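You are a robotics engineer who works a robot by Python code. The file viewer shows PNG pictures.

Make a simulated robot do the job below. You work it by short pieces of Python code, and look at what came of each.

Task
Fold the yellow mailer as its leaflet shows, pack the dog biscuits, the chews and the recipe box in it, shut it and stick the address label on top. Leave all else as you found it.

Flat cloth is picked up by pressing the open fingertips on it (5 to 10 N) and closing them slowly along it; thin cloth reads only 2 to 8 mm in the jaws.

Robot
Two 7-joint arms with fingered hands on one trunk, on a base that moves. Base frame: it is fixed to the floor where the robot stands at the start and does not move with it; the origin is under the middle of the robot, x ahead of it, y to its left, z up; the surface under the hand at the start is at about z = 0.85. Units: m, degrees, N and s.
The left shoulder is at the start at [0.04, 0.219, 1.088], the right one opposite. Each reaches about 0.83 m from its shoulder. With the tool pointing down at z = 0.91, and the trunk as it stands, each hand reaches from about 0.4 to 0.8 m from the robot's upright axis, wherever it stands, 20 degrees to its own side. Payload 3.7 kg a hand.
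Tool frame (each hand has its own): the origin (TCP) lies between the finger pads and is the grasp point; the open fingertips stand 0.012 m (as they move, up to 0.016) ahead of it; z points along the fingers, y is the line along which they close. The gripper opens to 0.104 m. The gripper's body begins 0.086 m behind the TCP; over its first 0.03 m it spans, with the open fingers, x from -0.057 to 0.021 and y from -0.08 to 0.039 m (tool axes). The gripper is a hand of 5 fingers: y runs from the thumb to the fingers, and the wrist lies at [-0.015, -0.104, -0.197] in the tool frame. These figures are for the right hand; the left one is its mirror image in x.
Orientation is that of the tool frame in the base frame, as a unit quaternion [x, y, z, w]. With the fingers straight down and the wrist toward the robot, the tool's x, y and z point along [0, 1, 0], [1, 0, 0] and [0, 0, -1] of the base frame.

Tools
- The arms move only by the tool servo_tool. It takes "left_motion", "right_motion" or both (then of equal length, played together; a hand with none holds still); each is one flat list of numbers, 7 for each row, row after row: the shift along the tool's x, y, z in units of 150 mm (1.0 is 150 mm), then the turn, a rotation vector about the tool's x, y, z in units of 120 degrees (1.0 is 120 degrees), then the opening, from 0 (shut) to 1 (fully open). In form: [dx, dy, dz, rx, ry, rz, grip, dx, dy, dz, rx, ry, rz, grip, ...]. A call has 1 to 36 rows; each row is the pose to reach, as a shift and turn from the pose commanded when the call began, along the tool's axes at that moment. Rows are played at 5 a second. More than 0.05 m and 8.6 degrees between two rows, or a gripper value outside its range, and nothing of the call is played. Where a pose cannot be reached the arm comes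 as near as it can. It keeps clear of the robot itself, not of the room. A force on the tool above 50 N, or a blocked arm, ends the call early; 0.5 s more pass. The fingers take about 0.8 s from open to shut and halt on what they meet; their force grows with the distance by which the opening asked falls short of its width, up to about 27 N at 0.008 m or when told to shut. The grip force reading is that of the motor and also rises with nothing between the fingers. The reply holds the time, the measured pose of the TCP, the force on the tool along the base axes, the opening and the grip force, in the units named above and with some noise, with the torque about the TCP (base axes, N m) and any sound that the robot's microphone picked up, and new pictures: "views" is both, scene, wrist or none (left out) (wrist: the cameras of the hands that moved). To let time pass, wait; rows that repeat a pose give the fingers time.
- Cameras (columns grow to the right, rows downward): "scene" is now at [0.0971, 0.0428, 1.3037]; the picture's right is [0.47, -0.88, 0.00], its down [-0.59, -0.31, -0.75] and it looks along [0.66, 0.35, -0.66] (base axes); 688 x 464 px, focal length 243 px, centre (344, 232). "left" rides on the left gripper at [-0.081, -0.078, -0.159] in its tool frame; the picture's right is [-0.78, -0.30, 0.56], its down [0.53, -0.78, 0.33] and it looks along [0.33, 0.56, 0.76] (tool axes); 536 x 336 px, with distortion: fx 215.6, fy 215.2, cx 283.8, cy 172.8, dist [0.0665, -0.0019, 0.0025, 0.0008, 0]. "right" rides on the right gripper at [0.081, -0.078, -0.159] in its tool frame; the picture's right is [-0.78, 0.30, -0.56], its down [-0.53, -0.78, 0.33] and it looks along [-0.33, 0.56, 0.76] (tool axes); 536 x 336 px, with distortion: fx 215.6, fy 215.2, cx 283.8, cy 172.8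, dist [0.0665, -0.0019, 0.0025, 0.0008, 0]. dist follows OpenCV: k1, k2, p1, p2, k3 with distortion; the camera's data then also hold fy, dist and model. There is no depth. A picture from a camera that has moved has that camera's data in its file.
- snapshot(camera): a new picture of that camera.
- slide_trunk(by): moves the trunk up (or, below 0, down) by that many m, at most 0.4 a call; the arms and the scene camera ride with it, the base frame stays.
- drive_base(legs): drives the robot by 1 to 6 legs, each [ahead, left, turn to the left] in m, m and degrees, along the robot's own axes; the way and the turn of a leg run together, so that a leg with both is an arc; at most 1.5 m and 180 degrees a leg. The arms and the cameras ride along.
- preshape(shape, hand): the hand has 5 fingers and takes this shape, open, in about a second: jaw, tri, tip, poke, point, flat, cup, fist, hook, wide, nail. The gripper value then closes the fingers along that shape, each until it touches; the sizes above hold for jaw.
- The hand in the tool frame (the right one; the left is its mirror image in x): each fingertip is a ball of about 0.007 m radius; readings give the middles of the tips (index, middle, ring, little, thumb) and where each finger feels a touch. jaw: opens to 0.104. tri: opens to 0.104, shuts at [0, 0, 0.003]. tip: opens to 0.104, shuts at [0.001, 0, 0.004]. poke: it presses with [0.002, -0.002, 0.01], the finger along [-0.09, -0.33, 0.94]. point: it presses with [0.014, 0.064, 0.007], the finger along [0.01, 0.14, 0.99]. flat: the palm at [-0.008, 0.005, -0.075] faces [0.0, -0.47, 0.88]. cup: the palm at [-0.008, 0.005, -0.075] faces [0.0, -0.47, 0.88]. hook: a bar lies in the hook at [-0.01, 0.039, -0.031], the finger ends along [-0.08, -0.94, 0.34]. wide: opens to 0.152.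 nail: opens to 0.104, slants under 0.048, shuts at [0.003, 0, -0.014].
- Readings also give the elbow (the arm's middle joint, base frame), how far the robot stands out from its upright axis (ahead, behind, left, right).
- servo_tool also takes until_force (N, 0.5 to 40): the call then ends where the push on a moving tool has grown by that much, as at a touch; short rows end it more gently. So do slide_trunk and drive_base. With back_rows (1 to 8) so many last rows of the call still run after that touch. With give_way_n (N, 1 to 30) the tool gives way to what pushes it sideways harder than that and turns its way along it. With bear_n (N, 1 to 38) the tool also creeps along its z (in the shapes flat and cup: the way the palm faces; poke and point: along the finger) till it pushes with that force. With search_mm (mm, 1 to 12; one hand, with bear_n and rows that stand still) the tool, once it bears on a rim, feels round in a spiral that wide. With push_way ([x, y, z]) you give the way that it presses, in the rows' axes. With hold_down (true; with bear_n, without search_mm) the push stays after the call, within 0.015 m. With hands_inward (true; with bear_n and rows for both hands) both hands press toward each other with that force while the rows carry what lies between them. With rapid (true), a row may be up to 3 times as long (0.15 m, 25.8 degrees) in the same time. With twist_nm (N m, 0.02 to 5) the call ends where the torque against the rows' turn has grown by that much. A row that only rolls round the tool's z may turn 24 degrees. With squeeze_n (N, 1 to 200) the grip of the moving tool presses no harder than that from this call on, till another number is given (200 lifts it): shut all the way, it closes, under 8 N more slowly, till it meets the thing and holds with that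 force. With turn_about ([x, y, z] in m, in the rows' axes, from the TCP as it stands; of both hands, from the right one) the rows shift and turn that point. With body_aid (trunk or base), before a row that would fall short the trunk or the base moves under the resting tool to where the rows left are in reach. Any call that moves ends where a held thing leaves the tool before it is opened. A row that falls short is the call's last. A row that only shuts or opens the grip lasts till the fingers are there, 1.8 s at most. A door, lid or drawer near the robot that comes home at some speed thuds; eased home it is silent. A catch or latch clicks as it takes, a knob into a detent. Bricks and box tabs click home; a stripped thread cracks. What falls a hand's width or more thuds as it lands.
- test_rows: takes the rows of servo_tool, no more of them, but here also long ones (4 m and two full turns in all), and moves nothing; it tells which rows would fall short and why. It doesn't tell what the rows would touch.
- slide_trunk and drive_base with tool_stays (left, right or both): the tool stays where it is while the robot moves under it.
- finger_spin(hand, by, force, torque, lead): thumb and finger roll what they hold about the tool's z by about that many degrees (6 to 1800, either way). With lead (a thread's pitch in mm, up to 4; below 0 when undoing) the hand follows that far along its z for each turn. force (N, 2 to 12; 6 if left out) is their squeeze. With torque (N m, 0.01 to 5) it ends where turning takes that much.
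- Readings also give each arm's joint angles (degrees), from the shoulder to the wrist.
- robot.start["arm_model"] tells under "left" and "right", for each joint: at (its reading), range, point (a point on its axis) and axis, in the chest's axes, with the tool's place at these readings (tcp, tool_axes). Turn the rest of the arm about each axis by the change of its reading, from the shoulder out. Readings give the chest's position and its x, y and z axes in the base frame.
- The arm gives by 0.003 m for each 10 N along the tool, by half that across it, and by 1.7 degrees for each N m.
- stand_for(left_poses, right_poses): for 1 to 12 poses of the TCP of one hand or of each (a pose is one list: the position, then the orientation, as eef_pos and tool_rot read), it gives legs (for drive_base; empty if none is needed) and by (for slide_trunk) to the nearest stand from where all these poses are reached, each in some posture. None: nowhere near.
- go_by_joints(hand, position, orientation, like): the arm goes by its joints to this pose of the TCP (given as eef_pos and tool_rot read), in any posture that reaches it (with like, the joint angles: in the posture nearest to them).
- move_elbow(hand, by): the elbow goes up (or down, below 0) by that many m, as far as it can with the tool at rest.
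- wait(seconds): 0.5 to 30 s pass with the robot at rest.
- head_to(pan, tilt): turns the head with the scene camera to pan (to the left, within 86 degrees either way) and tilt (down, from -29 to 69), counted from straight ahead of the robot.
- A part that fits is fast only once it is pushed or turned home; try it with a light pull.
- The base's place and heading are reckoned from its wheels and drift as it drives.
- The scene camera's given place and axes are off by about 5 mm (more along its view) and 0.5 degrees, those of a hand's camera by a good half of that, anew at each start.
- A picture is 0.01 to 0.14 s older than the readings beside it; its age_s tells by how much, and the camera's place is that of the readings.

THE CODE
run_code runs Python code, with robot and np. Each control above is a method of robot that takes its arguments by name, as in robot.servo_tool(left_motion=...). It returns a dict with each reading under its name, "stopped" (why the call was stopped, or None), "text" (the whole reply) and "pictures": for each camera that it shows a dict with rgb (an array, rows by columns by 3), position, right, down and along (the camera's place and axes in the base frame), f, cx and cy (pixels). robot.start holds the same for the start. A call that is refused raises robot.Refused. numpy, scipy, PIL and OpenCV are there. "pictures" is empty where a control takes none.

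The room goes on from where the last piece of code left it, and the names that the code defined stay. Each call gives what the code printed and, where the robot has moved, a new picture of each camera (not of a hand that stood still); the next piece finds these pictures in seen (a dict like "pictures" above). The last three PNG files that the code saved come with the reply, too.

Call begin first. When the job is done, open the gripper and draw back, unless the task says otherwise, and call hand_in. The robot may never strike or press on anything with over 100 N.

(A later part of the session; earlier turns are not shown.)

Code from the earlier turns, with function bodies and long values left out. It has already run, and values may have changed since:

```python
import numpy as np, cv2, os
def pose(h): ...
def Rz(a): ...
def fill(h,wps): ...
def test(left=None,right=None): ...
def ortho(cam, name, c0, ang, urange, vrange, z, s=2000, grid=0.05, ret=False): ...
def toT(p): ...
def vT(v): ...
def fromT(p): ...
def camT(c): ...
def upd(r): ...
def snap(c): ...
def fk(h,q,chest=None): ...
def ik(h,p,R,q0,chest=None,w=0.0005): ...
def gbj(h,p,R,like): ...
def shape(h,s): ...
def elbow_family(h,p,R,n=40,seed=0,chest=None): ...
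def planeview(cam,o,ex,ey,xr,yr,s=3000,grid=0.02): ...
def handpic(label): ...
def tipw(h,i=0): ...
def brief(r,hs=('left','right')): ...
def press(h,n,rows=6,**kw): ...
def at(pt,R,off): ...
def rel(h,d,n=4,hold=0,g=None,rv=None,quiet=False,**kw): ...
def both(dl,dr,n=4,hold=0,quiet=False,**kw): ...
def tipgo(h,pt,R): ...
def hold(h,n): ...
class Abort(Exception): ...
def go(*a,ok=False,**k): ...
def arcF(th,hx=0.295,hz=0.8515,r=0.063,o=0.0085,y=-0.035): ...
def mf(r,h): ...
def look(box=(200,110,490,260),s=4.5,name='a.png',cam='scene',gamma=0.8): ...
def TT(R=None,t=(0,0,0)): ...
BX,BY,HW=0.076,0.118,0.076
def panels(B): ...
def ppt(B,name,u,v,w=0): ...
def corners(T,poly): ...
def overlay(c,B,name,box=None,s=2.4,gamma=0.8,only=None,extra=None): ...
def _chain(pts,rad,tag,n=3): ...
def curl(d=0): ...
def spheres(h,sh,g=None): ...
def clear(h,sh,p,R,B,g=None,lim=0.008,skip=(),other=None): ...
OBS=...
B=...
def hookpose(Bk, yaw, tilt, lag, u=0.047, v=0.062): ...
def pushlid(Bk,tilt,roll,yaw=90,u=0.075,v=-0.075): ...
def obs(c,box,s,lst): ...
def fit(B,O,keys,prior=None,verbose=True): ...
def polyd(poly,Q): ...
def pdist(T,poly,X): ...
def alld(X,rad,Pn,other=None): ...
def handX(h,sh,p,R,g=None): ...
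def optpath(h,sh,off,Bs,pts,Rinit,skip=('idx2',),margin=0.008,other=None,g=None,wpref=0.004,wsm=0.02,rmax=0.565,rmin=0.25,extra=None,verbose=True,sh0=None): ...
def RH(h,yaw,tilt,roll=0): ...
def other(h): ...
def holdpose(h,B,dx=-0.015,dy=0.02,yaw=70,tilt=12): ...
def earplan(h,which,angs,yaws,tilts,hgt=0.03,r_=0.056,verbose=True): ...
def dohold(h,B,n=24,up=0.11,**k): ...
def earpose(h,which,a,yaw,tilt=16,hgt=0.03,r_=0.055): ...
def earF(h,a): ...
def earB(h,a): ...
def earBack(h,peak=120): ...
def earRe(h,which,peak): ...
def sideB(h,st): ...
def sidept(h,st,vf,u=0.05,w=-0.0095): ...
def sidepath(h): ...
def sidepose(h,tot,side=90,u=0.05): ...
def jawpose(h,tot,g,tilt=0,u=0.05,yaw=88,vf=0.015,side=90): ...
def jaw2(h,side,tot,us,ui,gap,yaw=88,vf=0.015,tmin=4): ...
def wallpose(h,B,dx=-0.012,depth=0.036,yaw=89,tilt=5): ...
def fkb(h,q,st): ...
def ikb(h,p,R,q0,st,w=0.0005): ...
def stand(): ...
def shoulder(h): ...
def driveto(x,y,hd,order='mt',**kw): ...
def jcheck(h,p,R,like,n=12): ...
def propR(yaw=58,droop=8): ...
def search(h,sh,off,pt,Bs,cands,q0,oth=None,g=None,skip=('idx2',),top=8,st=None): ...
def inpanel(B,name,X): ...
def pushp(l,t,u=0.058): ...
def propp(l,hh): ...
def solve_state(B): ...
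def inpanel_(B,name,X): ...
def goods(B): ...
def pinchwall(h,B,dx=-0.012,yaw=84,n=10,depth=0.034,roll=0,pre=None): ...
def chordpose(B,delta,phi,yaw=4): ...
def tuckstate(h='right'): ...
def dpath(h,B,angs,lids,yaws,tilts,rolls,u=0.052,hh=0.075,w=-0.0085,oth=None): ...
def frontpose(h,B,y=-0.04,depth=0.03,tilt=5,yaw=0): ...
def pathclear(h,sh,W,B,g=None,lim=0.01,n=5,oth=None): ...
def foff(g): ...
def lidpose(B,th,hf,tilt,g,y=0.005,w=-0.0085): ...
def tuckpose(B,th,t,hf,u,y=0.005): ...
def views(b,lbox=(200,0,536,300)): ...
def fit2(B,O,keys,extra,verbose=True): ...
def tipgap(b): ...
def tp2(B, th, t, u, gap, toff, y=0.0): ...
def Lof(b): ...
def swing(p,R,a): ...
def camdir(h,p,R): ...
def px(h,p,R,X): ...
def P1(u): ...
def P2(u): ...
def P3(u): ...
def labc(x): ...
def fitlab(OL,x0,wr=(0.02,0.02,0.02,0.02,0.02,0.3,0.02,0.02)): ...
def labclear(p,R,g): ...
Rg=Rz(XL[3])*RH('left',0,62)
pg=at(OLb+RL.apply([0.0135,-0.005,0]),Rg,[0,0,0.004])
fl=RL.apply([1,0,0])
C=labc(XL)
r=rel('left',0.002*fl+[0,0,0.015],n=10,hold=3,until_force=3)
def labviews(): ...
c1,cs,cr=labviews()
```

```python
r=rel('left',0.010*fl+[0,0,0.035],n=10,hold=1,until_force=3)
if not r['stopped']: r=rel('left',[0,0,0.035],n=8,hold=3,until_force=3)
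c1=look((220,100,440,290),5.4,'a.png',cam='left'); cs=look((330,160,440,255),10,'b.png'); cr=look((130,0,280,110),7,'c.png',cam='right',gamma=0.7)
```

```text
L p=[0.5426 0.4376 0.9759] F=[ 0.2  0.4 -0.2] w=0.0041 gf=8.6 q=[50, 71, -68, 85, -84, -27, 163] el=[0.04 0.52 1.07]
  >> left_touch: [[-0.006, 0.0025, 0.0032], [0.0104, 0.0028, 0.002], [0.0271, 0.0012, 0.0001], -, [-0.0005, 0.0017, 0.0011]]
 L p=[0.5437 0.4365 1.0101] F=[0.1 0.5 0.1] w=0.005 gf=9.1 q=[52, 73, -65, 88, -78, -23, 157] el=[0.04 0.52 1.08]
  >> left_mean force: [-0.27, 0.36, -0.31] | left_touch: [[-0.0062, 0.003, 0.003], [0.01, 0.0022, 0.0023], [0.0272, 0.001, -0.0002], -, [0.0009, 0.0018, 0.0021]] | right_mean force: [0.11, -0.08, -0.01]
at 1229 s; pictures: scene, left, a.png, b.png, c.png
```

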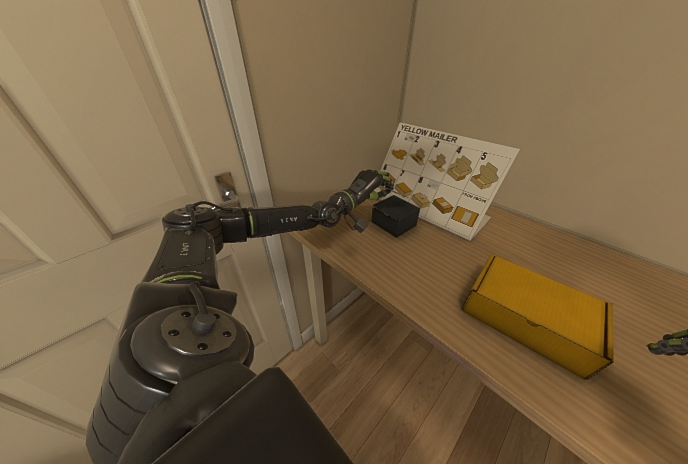

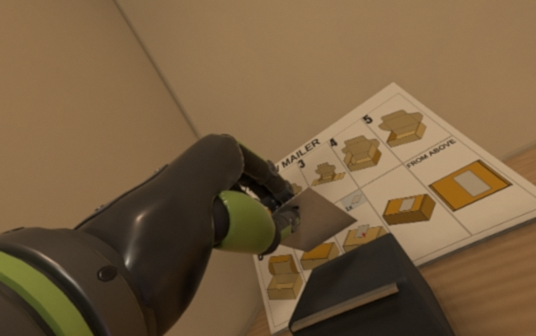

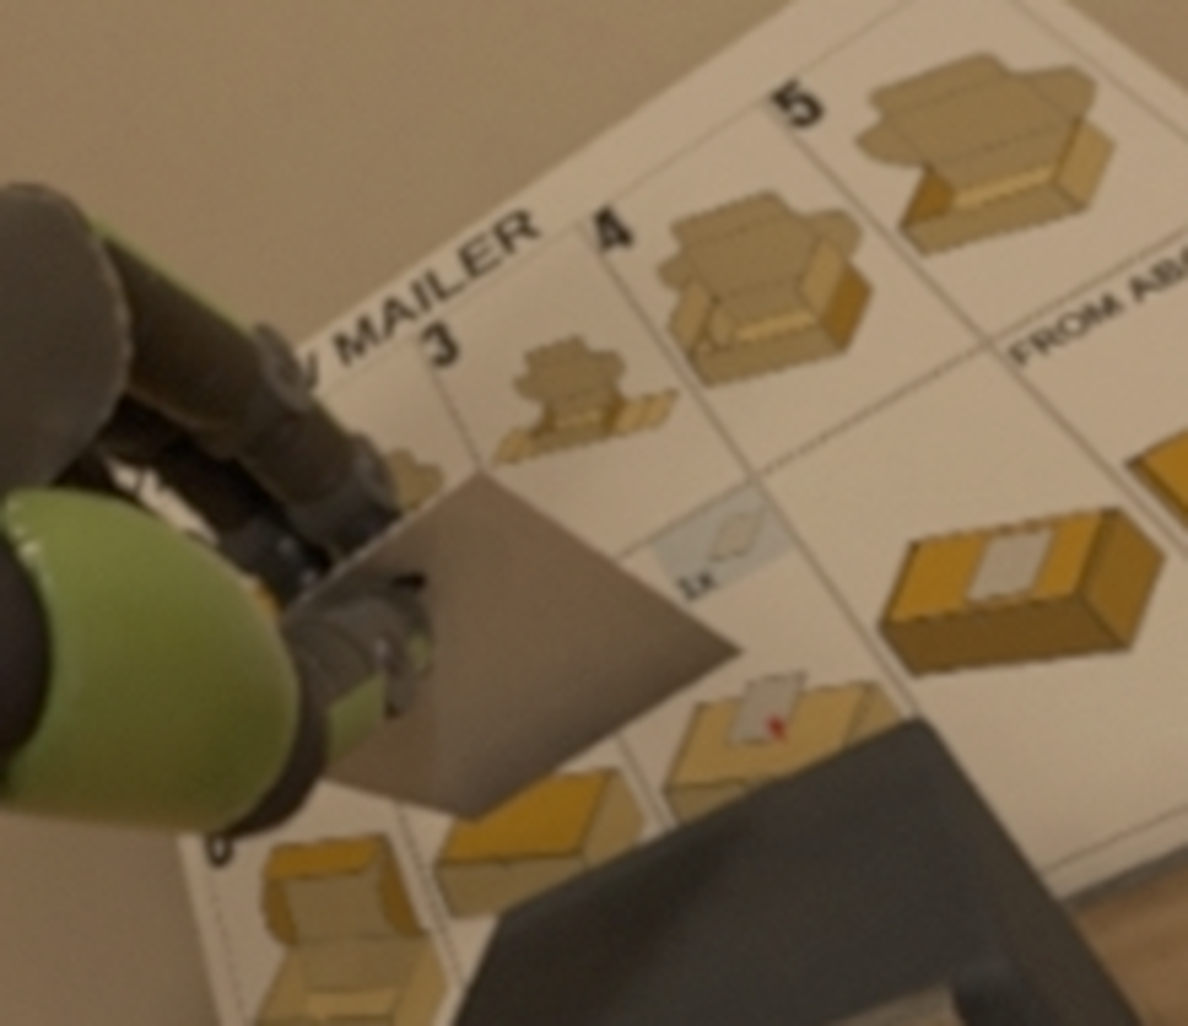

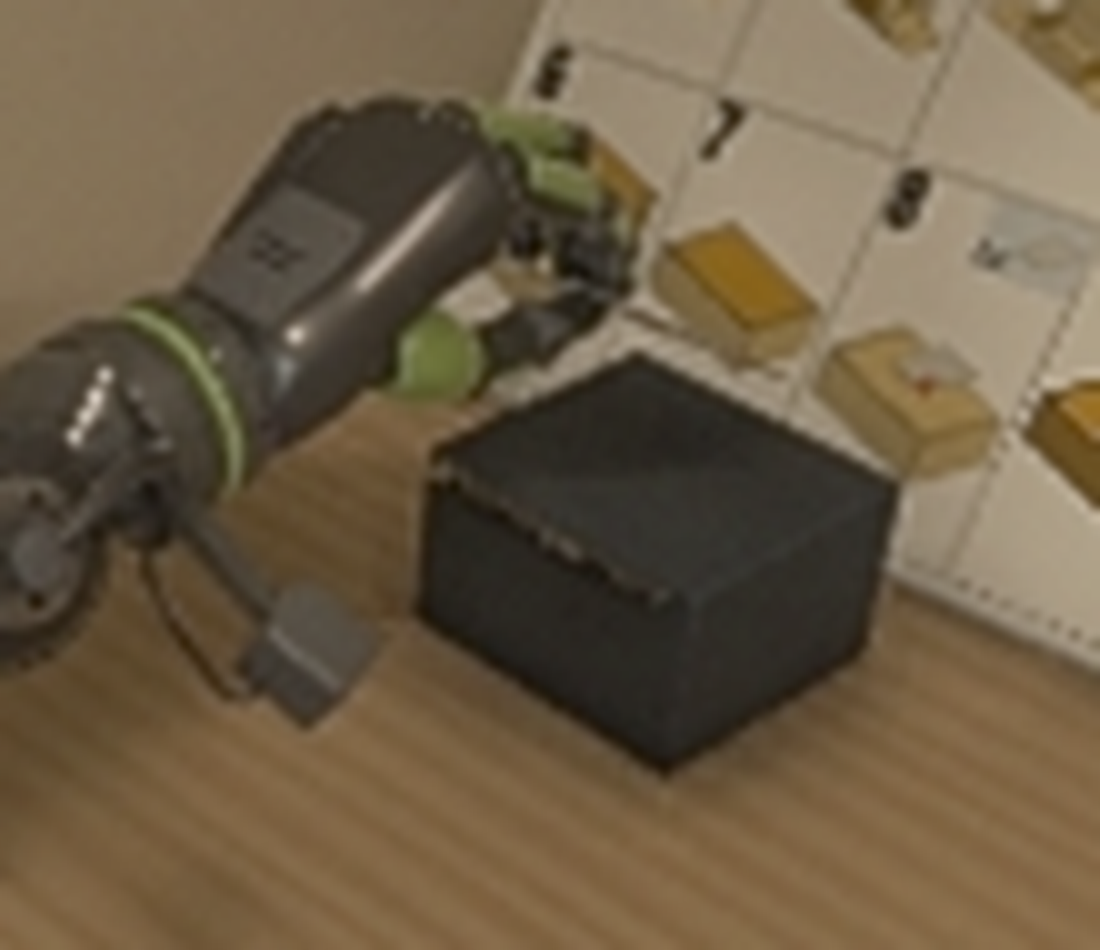

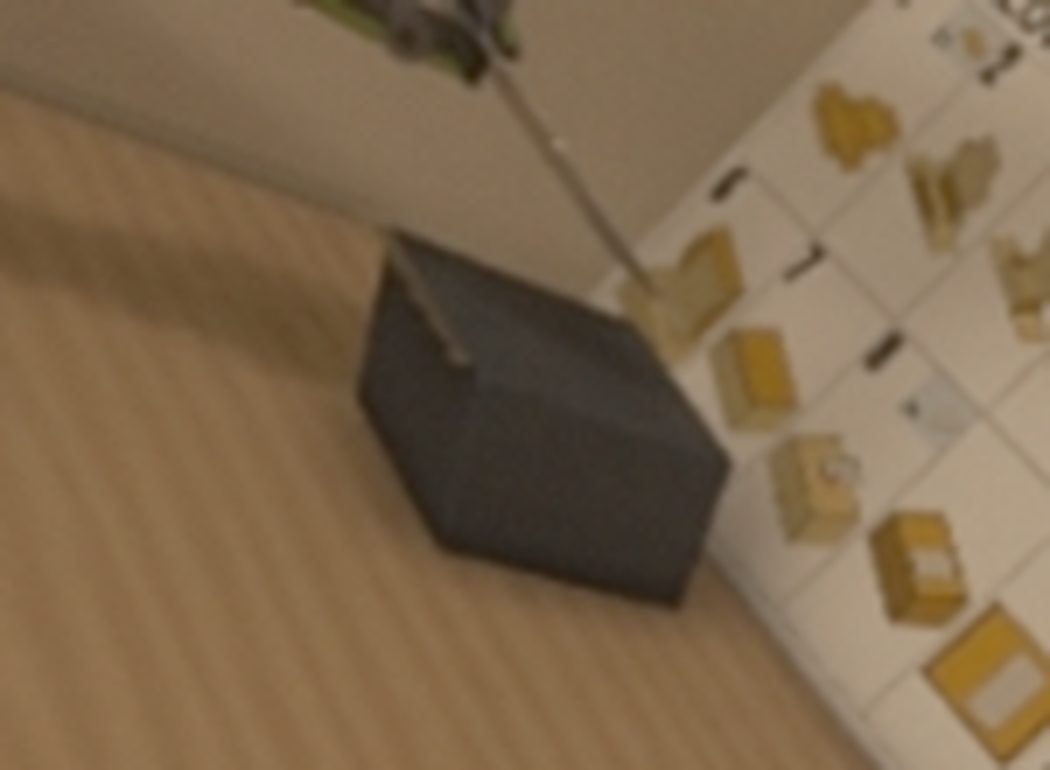

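```python
OBS['disp']=((0.54,0.375,0.85),(0.675,0.505,0.925))
Rp=Rz(B['yaw'])*RH('left',0,68); pp=ppt(B,'base',-0.042,-0.005,0.097)
Rq=RH('right',55,15,0); pq=at(ppt(B,'base',0.04,-0.005,0.085),Rq,[0,0.007,0.004])
for st in [(-0.096,0.008,0,1.14),(-0.05,0.0,0,1.19),(-0.05,-0.04,0,1.19),(-0.05,0.0,5,1.19),(-0.03,-0.03,0,1.19)]:
    print(st,ikb('left',pp,Rp,[55,12,-86,97,-47,-88,90],st),ikb('right',pq,Rq,[80,40,-80,80,100,-50,0],st))
print(clear('right','jaw',pq,Rq,B,0,lim=0.02,other=('left','jaw',pp,Rp,0)))
print(clear('left','jaw',pp,Rp,B,0,lim=0.02))
```

```text
(-0.096, 0.008, 0, 1.14) ([54, 12, -88, 93, -51, -88, 94], 0.0, 0.0, array([0.2 , 0.27, 0.96]), 0.449) ([80, 22, -79, 62, 97, -43, -23], 0.0, 0.0, array([ 0.24, -0.31,  1.09]), 0.544)
(-0.05, 0.0, 0, 1.19) ([48, 13, -93, 95, -57, -93, 97], 0.0, 0.0, array([0.22, 0.27, 0.98]), 0.442) ([76, 27, -84, 76, 87, -35, -11], 0.0, 0.0, array([ 0.27, -0.35,  1.12]), 0.506)
(-0.05, -0.04, 0, 1.19) ([47, 20, -93, 100, -58, -92, 99], 0.0, 0.0, array([0.21, 0.27, 0.98]), 0.422) ([77, 22, -85, 73, 83, -35, -6], 0.0, 0.0, array([ 0.28, -0.36,  1.12]), 0.513)
(-0.05, 0.0, 5, 1.19) ([48, 9, -94, 91, -57, -90, 98], 0.0, 0.0, array([0.2 , 0.27, 0.98]), 0.455) ([76, 35, -84, 82, 83, -35, -6], 0.0, 0.0, array([ 0.29, -0.36,  1.12]), 0.486)
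(-0.03, -0.03, 0, 1.19) ([46, 19, -94, 102, -59, -95, 97], 0.0, 0.0, array([0.23, 0.27, 0.98]), 0.415) ([76, 25, -85, 80, 78, -35, 0], 0.0, 0.0, array([ 0.3 , -0.37,  1.12]), 0.492)
{'rng2-back': 12, 'lit2-back': 16, 'idx1-lid': 15, 'idx2-lid': 0, 'mid1-lid': 13, 'mid2-lid': 0, 'rng1-lid': 17, 'rng2-lid': 4, 'lit2-lid': 16, 'thb1-lid': 14, 'thb2-lid': -3, 'thb2-goods3': 20}
{'thb0-front': 13, 'thb1-front': 6, 'thb2-front': 17, 'idx2-lid': 17, 'mid2-lid': 17, 'rng2-lid': 19, 'thb0-lid': 18, 'thb1-lid': 5, 'thb2-lid': 3, 'thb0-tuck': 18, 'thb1-tuck': 5, 'thb2-tuck': 11}
at 1229 s; pictures: none, as the robot has not moved
```

```python
r=upd(robot.head_to(pan=5,tilt=45))
W=[(np.array([0.50,-0.22,1.0]),RH('right',55,28,0),0.15)]
assert pathclear('right','jaw',W,B,lim=0.02)
r=go(right=W,dm=0.025,da=6)
pr,Rr=pose('right'); othR=('right','jaw',pr,Rr,0.15)
pl,Rl=pose('left')
W=[(pl+[-0.04,-0.05,0.02],Rl,0),(np.array([0.48,0.22,1.035]),Rz(0)*RH('left',0,66),0),(pp+[0,0,0.075],Rp,0)]
assert pathclear('left','jaw',W,B,lim=0.02,oth=othR)
test(left=W)
r=go(left=W,dm=0.015,da=3,hold=3)
c1=look((220,100,480,320),4.5,'a.png',cam='left'); cs=look((280,150,460,300),6.5,'b.png'); cr=look((60,40,360,280),4,'c.png',cam='right',gamma=0.7)
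```

```text
R p=[ 0.4998 -0.2195  0.9995] F=[0.4 0.8 0.5] w=0.0242 gf=0.1 q=[83, 59, -82, 82, 135, -41, -55] el=[ 0.13 -0.48  1.12]
  >> left_touch: [[-0.0064, 0.0031, 0.0028], [0.0098, 0.0015, 0.0015], [0.0262, 0.0008, 0.0007], -, [0.0, 0.0018, 0.0023]]
every row is in reach
left fingertips at the last pose, as now bent (base frame): [[0.604, -0.034, 1.032], [0.599, -0.019, 1.032], [0.592, -0.003, 1.032], [0.576, 0.009, 1.036], [0.597, -0.031, 1.023]]
 L p=[ 0.4773 -0.0089  1.0264] F=[-0.7  0.3 -0.4] w=0.0027 gf=8.8 q=[57, 13, -80, 104, -46, -88, 82] el=[0.21 0.28 0.97]
  >> left_mean force: [0.05, 0.14, 0.18] | left_touch: [[-0.0074, 0.0023, 0.0027], [0.0106, 0.0019, 0.0025], [0.0265, 0.0006, 0.0004], -, [-0.0003, 0.0016, 0.0015]] | right_mean force: [-0.22, 0.1, -0.11]
  off left [-0.0014  0.0007  0.0029] 0.1
at 1240 s; pictures: scene, right, left, a.png, b.png, c.png
```

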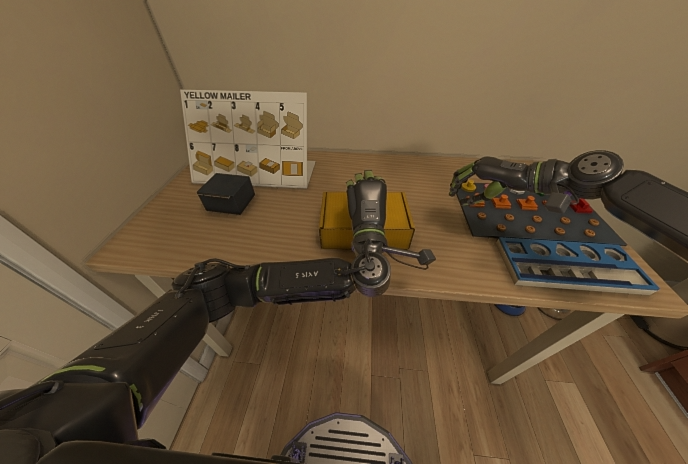

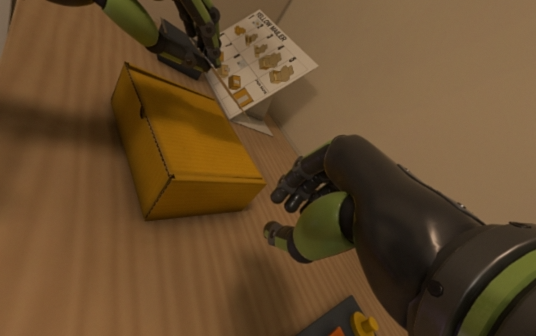

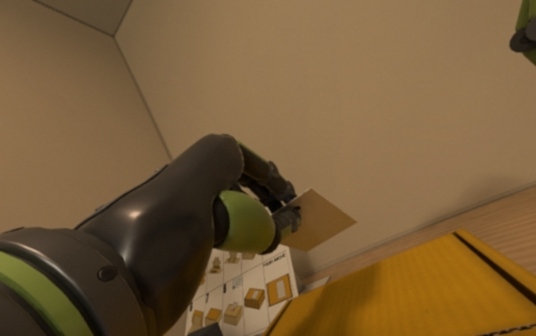

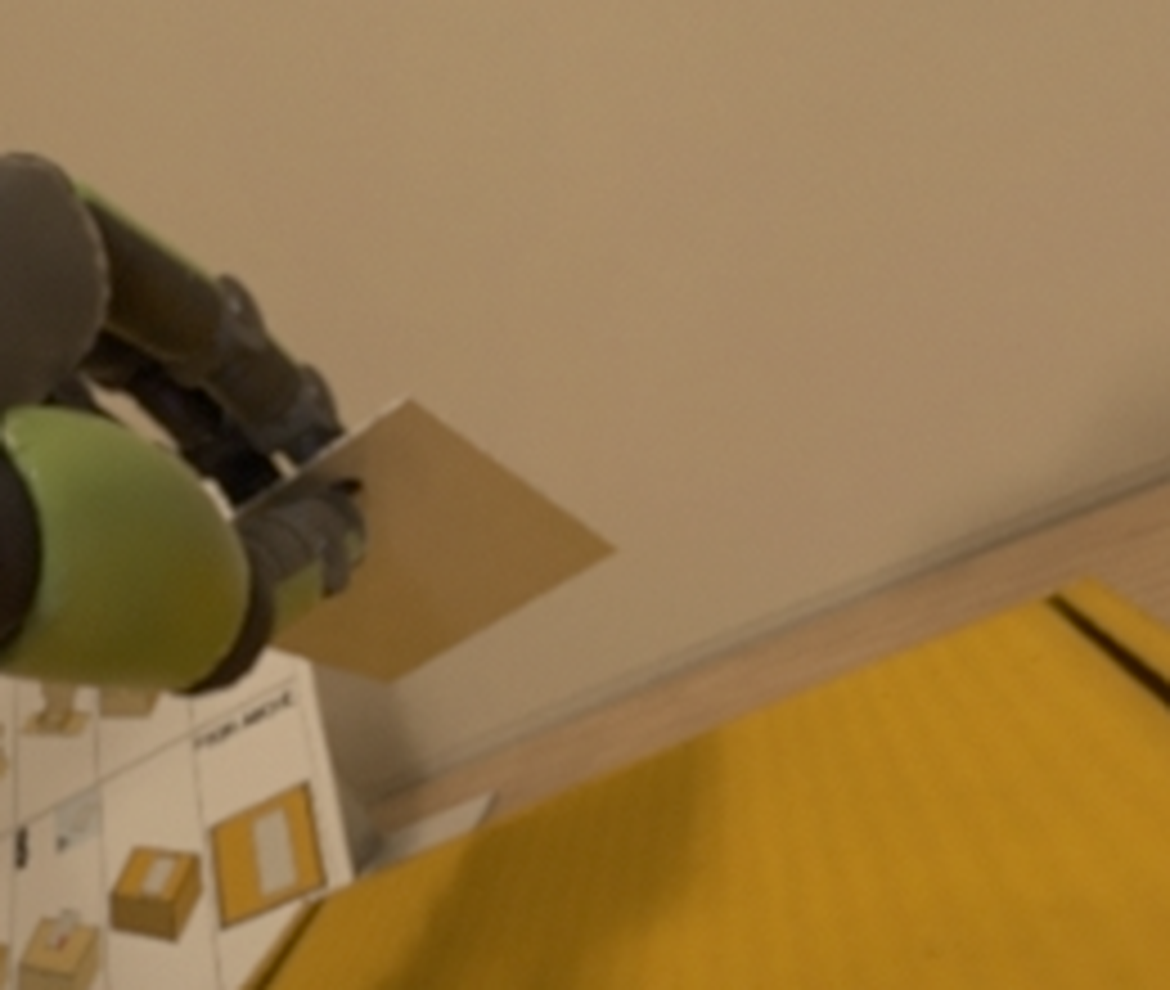

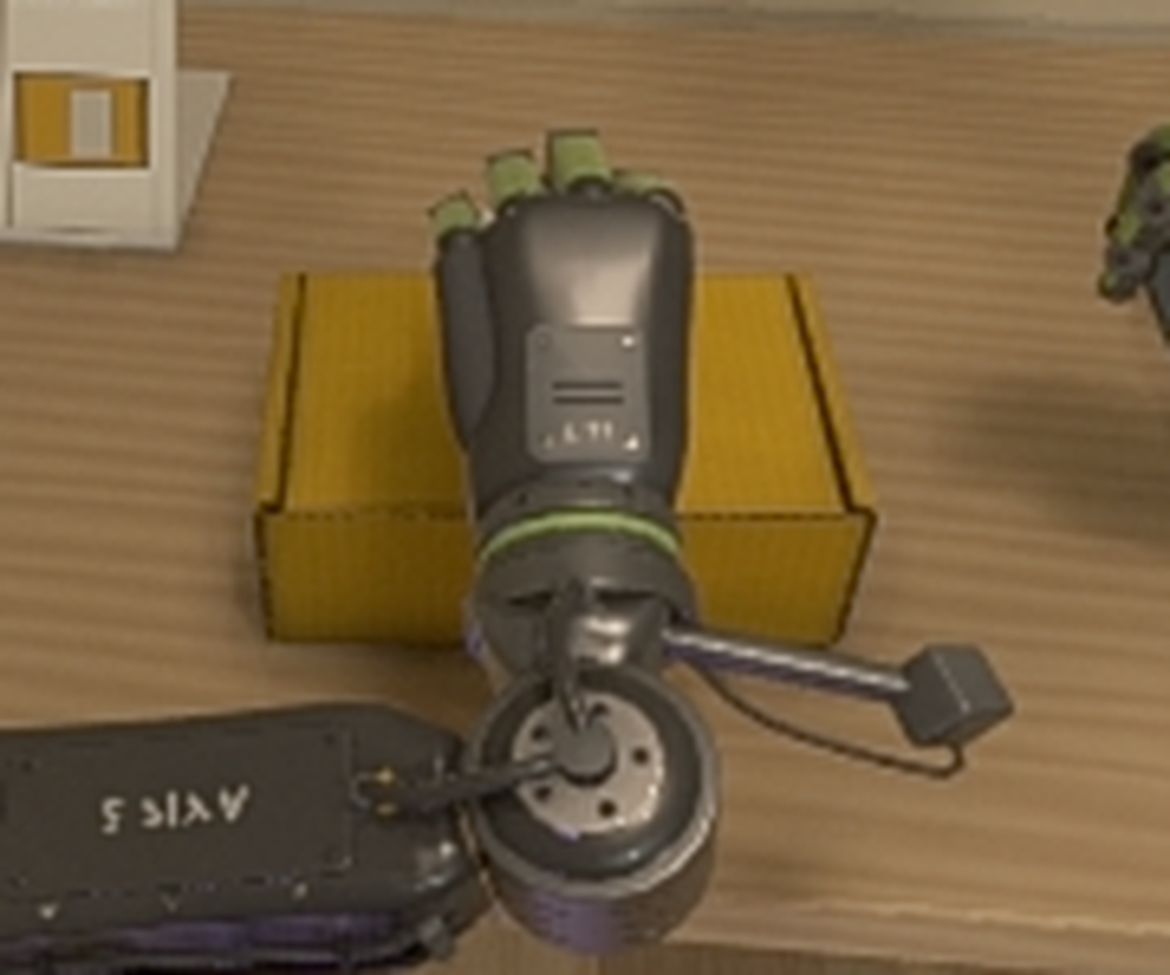

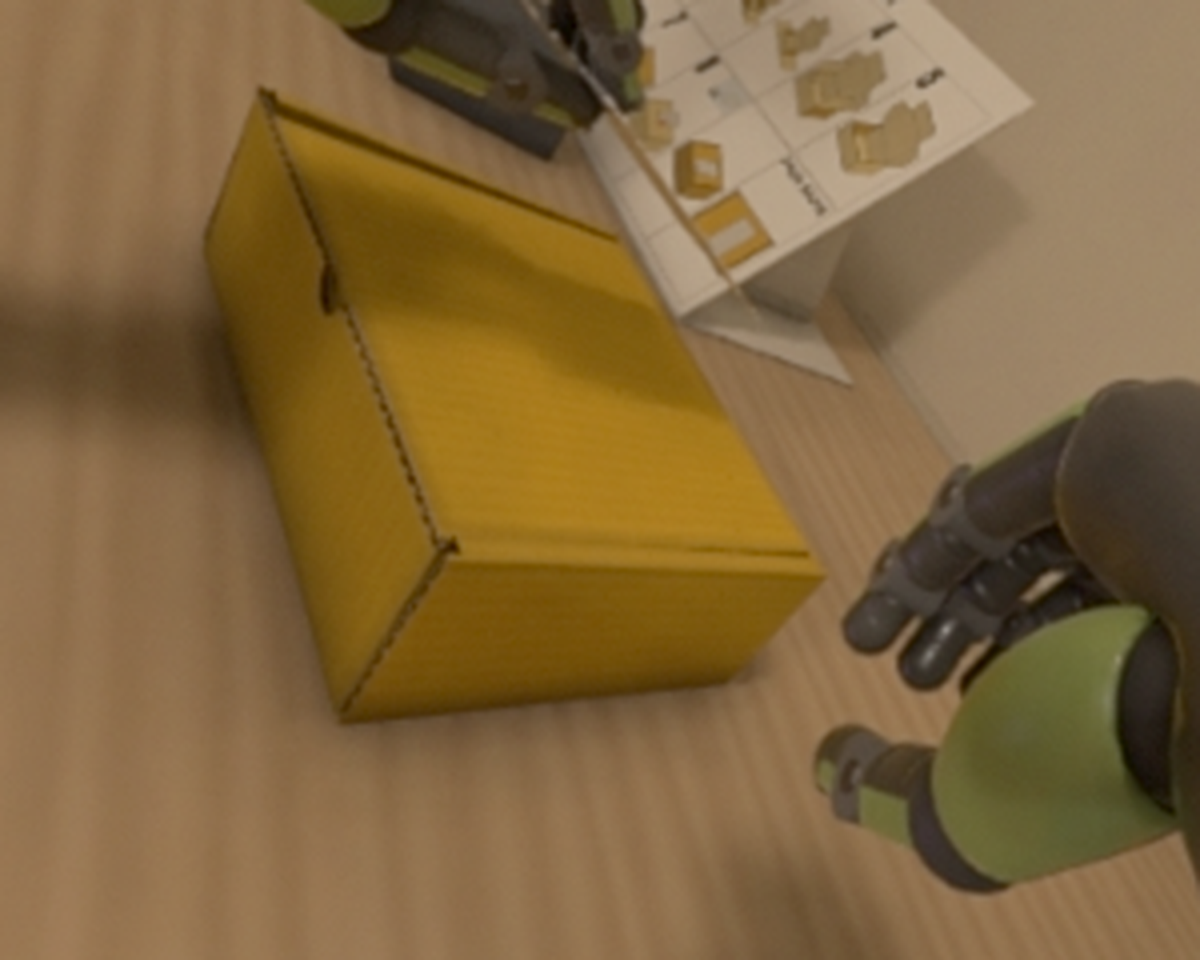

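```python
Hm=cv2.getPerspectiveTransform(np.float32([(672,148),(808,68),(880,125),(730,208)]),np.float32([(77.5,119.5),(77.5,-119.5),(-77.5,-119.5),(-77.5,119.5)]))
q=cv2.perspectiveTransform(np.float32([[(736,126),(785,96),(829,137),(780,167)]]),Hm)[0]; print(q.round(),q.mean(0))
O=obs(cs,(280,150,460,300),6.5,[('sR',HW,-BX,(877,512)),('sL',HW,BX,(256,514)),('sL',0,BX,(268,641)),('sR',0,-BX,(838,641)),('sL',HW,-BX,(283,274)),('sR',HW,BX,(812,276))])
O+=obs(cr,(60,40,360,280),4,[('sL',HW,BX,(260,90)),('sR',HW,-BX,(450,557)),('sR',HW,BX,(826,574)),('sR',0,-BX,(341,722)),('sR',0,BX,(730,682)),('front',HW-.011,0,(323,295))])
O+=obs(c1,(220,100,480,320),4.5,[('sR',HW,BX,(1088,578))])
B.update(fit(B,O,['x','y','yaw']))
def Q1(u): return np.array(u)/4.5+[220,100]
OL2=[(c1,'FR',Q1((410,398))),(c1,'BR',Q1((619,549))),(c1,'BL',Q1((387,683))),(cr,'BR',np.array((772,340))/4+[60,40])]
pl,Rl=pose('left'); o0=pl+Rl.apply([0.005,0,0.004-0.016])
X2=fitlab(OL2[:3],[*(o0*1000),B['yaw'],22,0,76.5,113],wr=(0.3,0.3,0.3,0.1,0.05,0.2,3,3))
C2=labc(X2); print({k:Rl.inv().apply(v-pl).round(4) for k,v in C2.items()})
overlay(cr,None,'c.png',(60,0,360,240),4,extra=np.array(list(C2.values())))
```

```text
[[ 51.  22.]
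 [ 53. -64.]
 [-53. -59.]
 [-57.  22.]] [ -1.4648 -19.4992]
{'x': 0.5198, 'y': -0.0012, 'yaw': 4.8}
 res mm [2.4 0.8 2.3 3.3 1.7 1.8 4.3 1.  1.3 0.7 0.9 4.6 1.3]
[ 467.    -4.9 1030.1    5.7   26.4   -2.6   76.5  113. ] [0.1 0.4 0.4]
{'FL': array([ 0.043 , -0.0021, -0.011 ]), 'FR': array([-0.0333,  0.0016, -0.01  ]), 'BR': array([-0.0323, -0.0069,  0.1027]), 'BL': array([ 0.044 , -0.0106,  0.1017])}
at 1240 s; pictures: c.png
```

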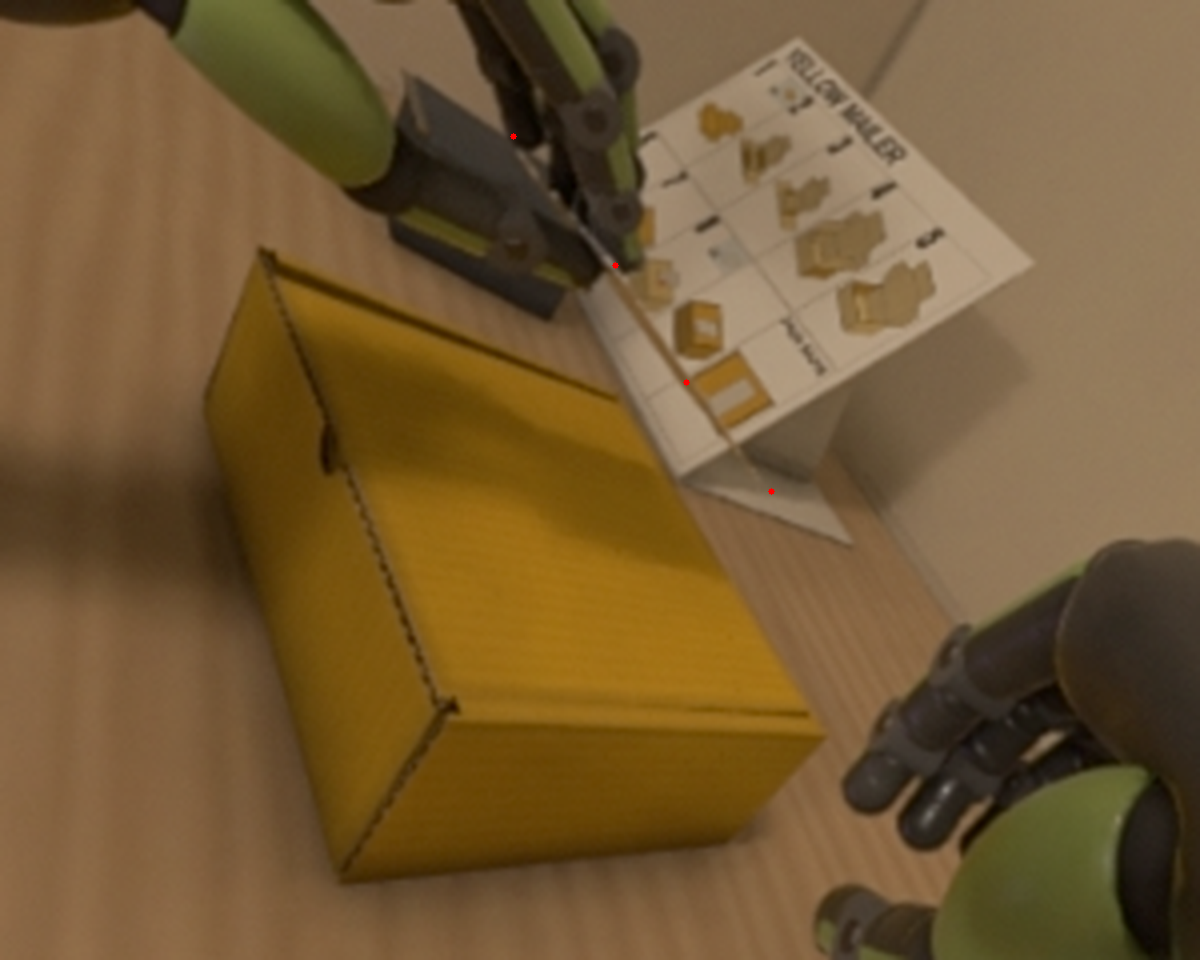

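```python
Rp=Rz(B['yaw']-0.5)*RH('left',0,68); f_=Rz(B['yaw']).apply([1,0,0])
FE=np.array([0.0058,-0.0087,0.1022])
E=ppt(B,'base',0.054,-0.017,0); E[2]=0.9297
p1=at(E+[0,0,0.008],Rp,FE); print(p1,clear('left','jaw',p1,Rp,B,0,lim=0.02))
r=go(left=[(p1+[0,0,0.02],Rp,0),(p1,Rp,0)],dm=0.006,da=2,hold=3)
pl,Rl=pose('left'); CT={'FL':[0.043,-0.0021,-0.011],'FR':[-0.0333,0.0016,-0.01],'BR':[-0.0323,-0.0069,0.1027],'BL':[0.044,-0.0106,0.1017]}
tgt=np.array([ppt(B,'base',x,y,0.078) for x in (-0.059,0.054) for y in (0.021,-0.055)])
cr=snap('right'); overlay(cr,None,'c.png',(90,40,290,240),5.5,extra=np.r_[tgt,[pl+Rl.apply(v) for v in CT.values()]])
c1=snap('left'); overlay(c1,None,'a.png',(220,130,480,330),4.5,extra=tgt)
```

```text
[ 0.4843 -0.0262  0.9841] {}
 L p=[ 0.4844 -0.0278  0.9845] F=[ 0.1 -0.3  0.2] w=0.0031 gf=9.1 q=[54, 10, -83, 96, -50, -86, 88] el=[0.2  0.26 0.96]
  >> left_mean force: [-0.04, -0.05, 0.1] | left_touch: [[-0.0062, 0.0015, 0.0032], [0.01, 0.0008, 0.0016], [0.0262, 0.0007, -0.0005], -, [0.0, 0.0018, 0.0016]] | right_mean force: [-0.22, -0.22, 0.15]
at 1243 s; pictures: scene, left, c.png, a.png
```

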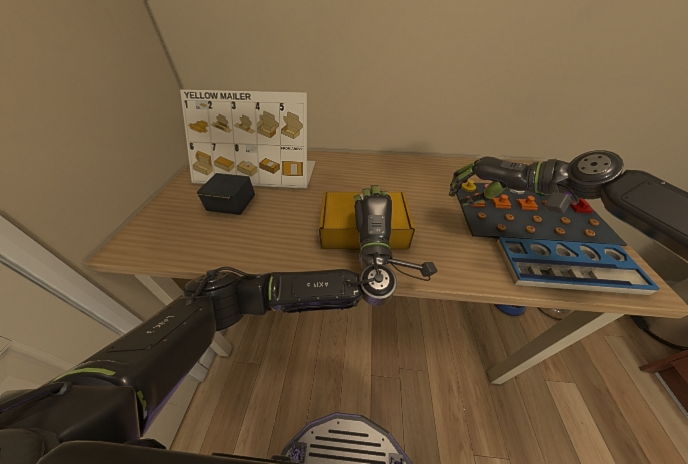

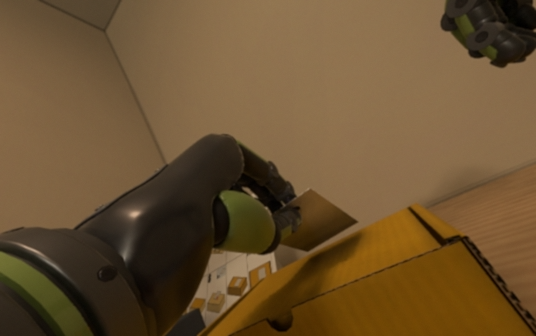

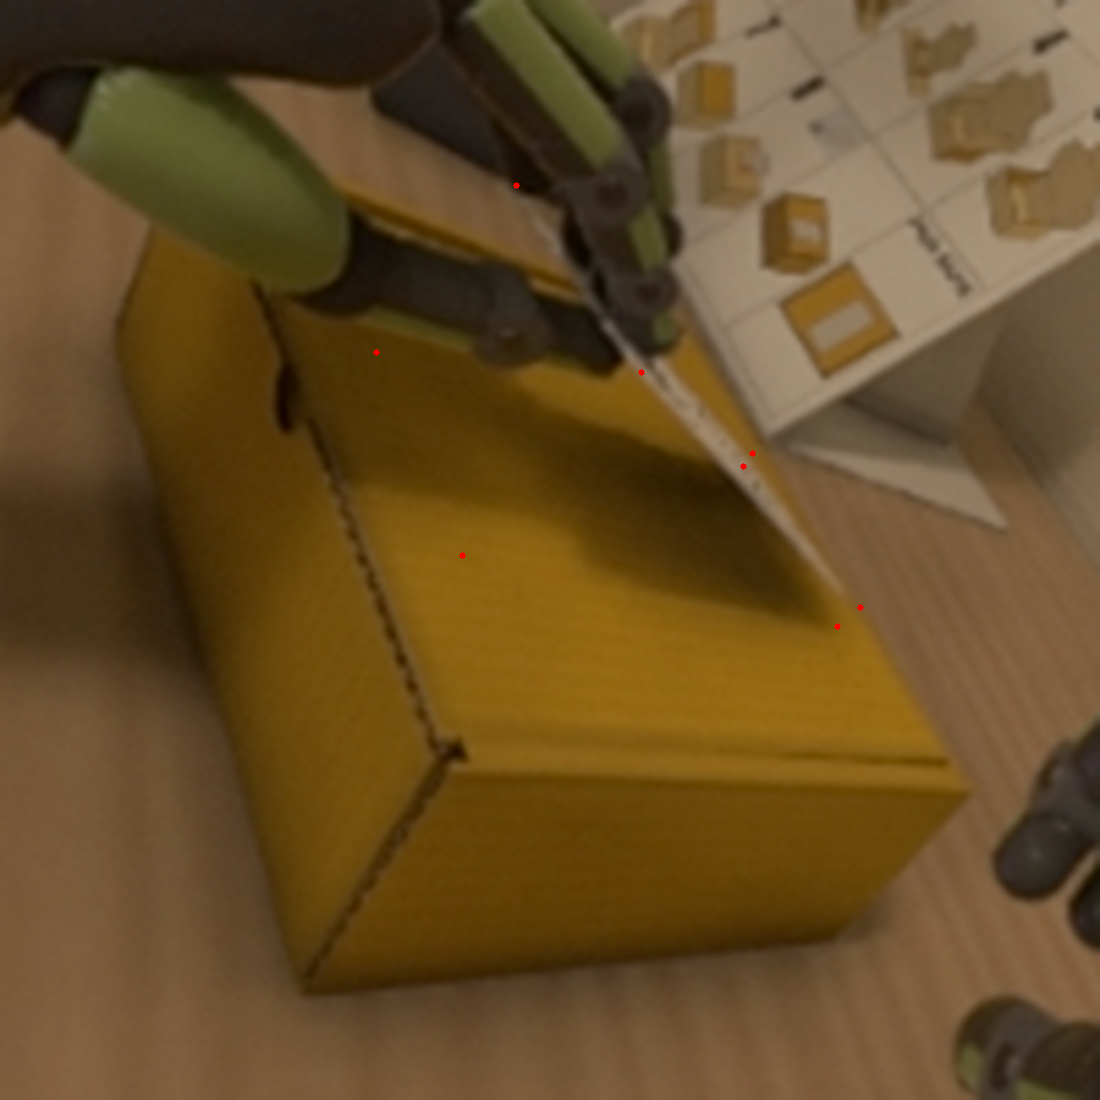

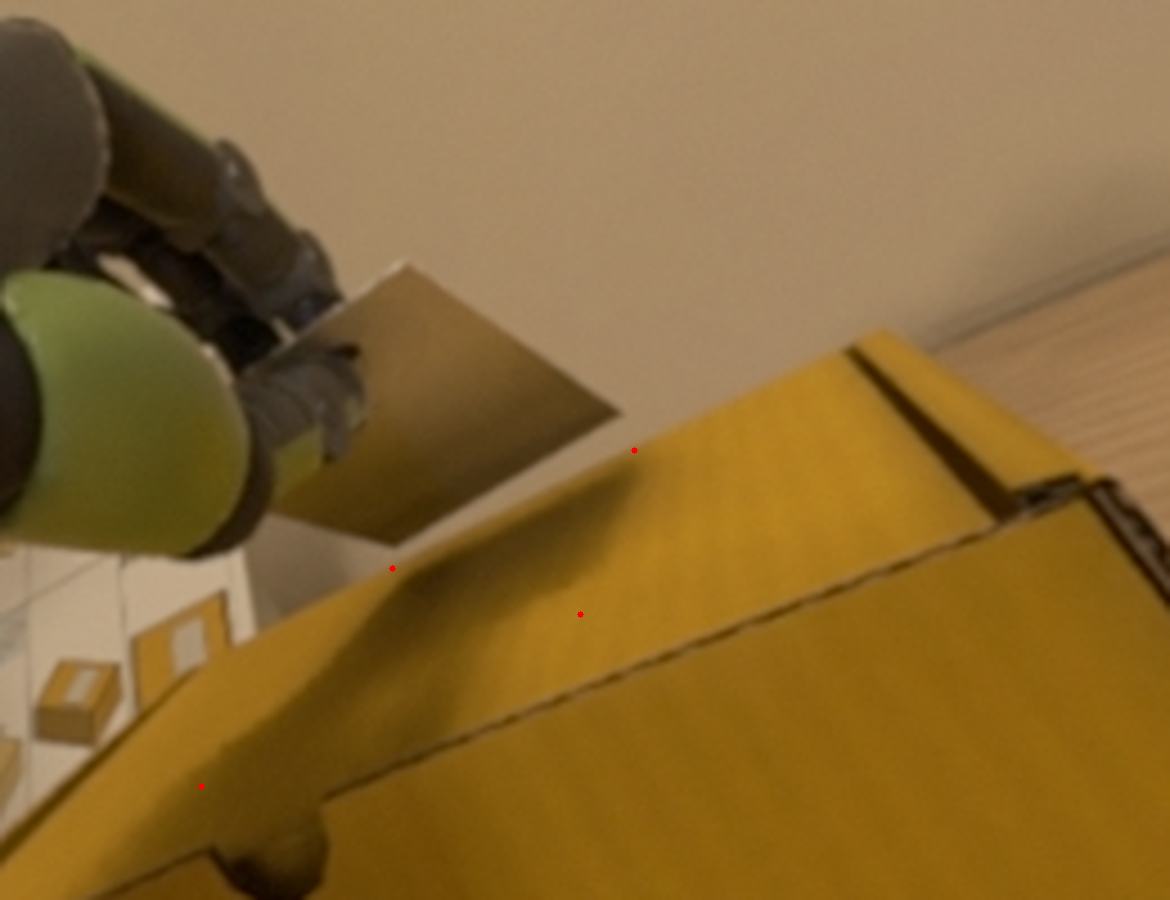

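```python
def arcp(hz):
    d=np.sqrt(0.1026**2-hz**2); return E+[0,0,hz]-d*f_+Rz(B['yaw']).apply([0,-0.0058+0.0005,0])
W=[(arcp(hz),Rp,0) for hz in (0.045,0.038,0.030,0.023)]
for w in W: print(w[0].round(4),clear('left','jaw',w[0],Rp,B,0,lim=0.008))
r=go(left=W,dm=0.003,da=2,hold=3,until_force=3)
cr=snap('right'); overlay(cr,None,'c.png',(90,40,290,240),5.5,extra=tgt)
c1=snap('left'); overlay(c1,None,'a.png',(220,130,480,330),4.5,extra=tgt)
```

```text
[ 0.4836 -0.0266  0.9747] {}
[ 0.4805 -0.0268  0.9677] {}
[ 0.4777 -0.0271  0.9597] {}
[ 0.4759 -0.0272  0.9527] {'thb2-lid': 7}
 L p=[ 0.476  -0.0256  0.952 ] F=[0.4 0.6 0.4] w=0.0032 gf=9.1 q=[52, 10, -86, 94, -53, -87, 91] el=[0.2  0.26 0.94]
  >> left_mean force: [0.0, 0.12, 0.45] | left_touch: [[-0.0059, 0.0021, 0.0034], [0.0095, 0.0016, 0.004], [0.0266, 0.0006, 0.0013], -, [-0.0013, 0.001, 0.0011]] | right_mean force: [0.15, 0.18, 0.06]
at 1246 s; pictures: scene, left, c.png, a.png
```

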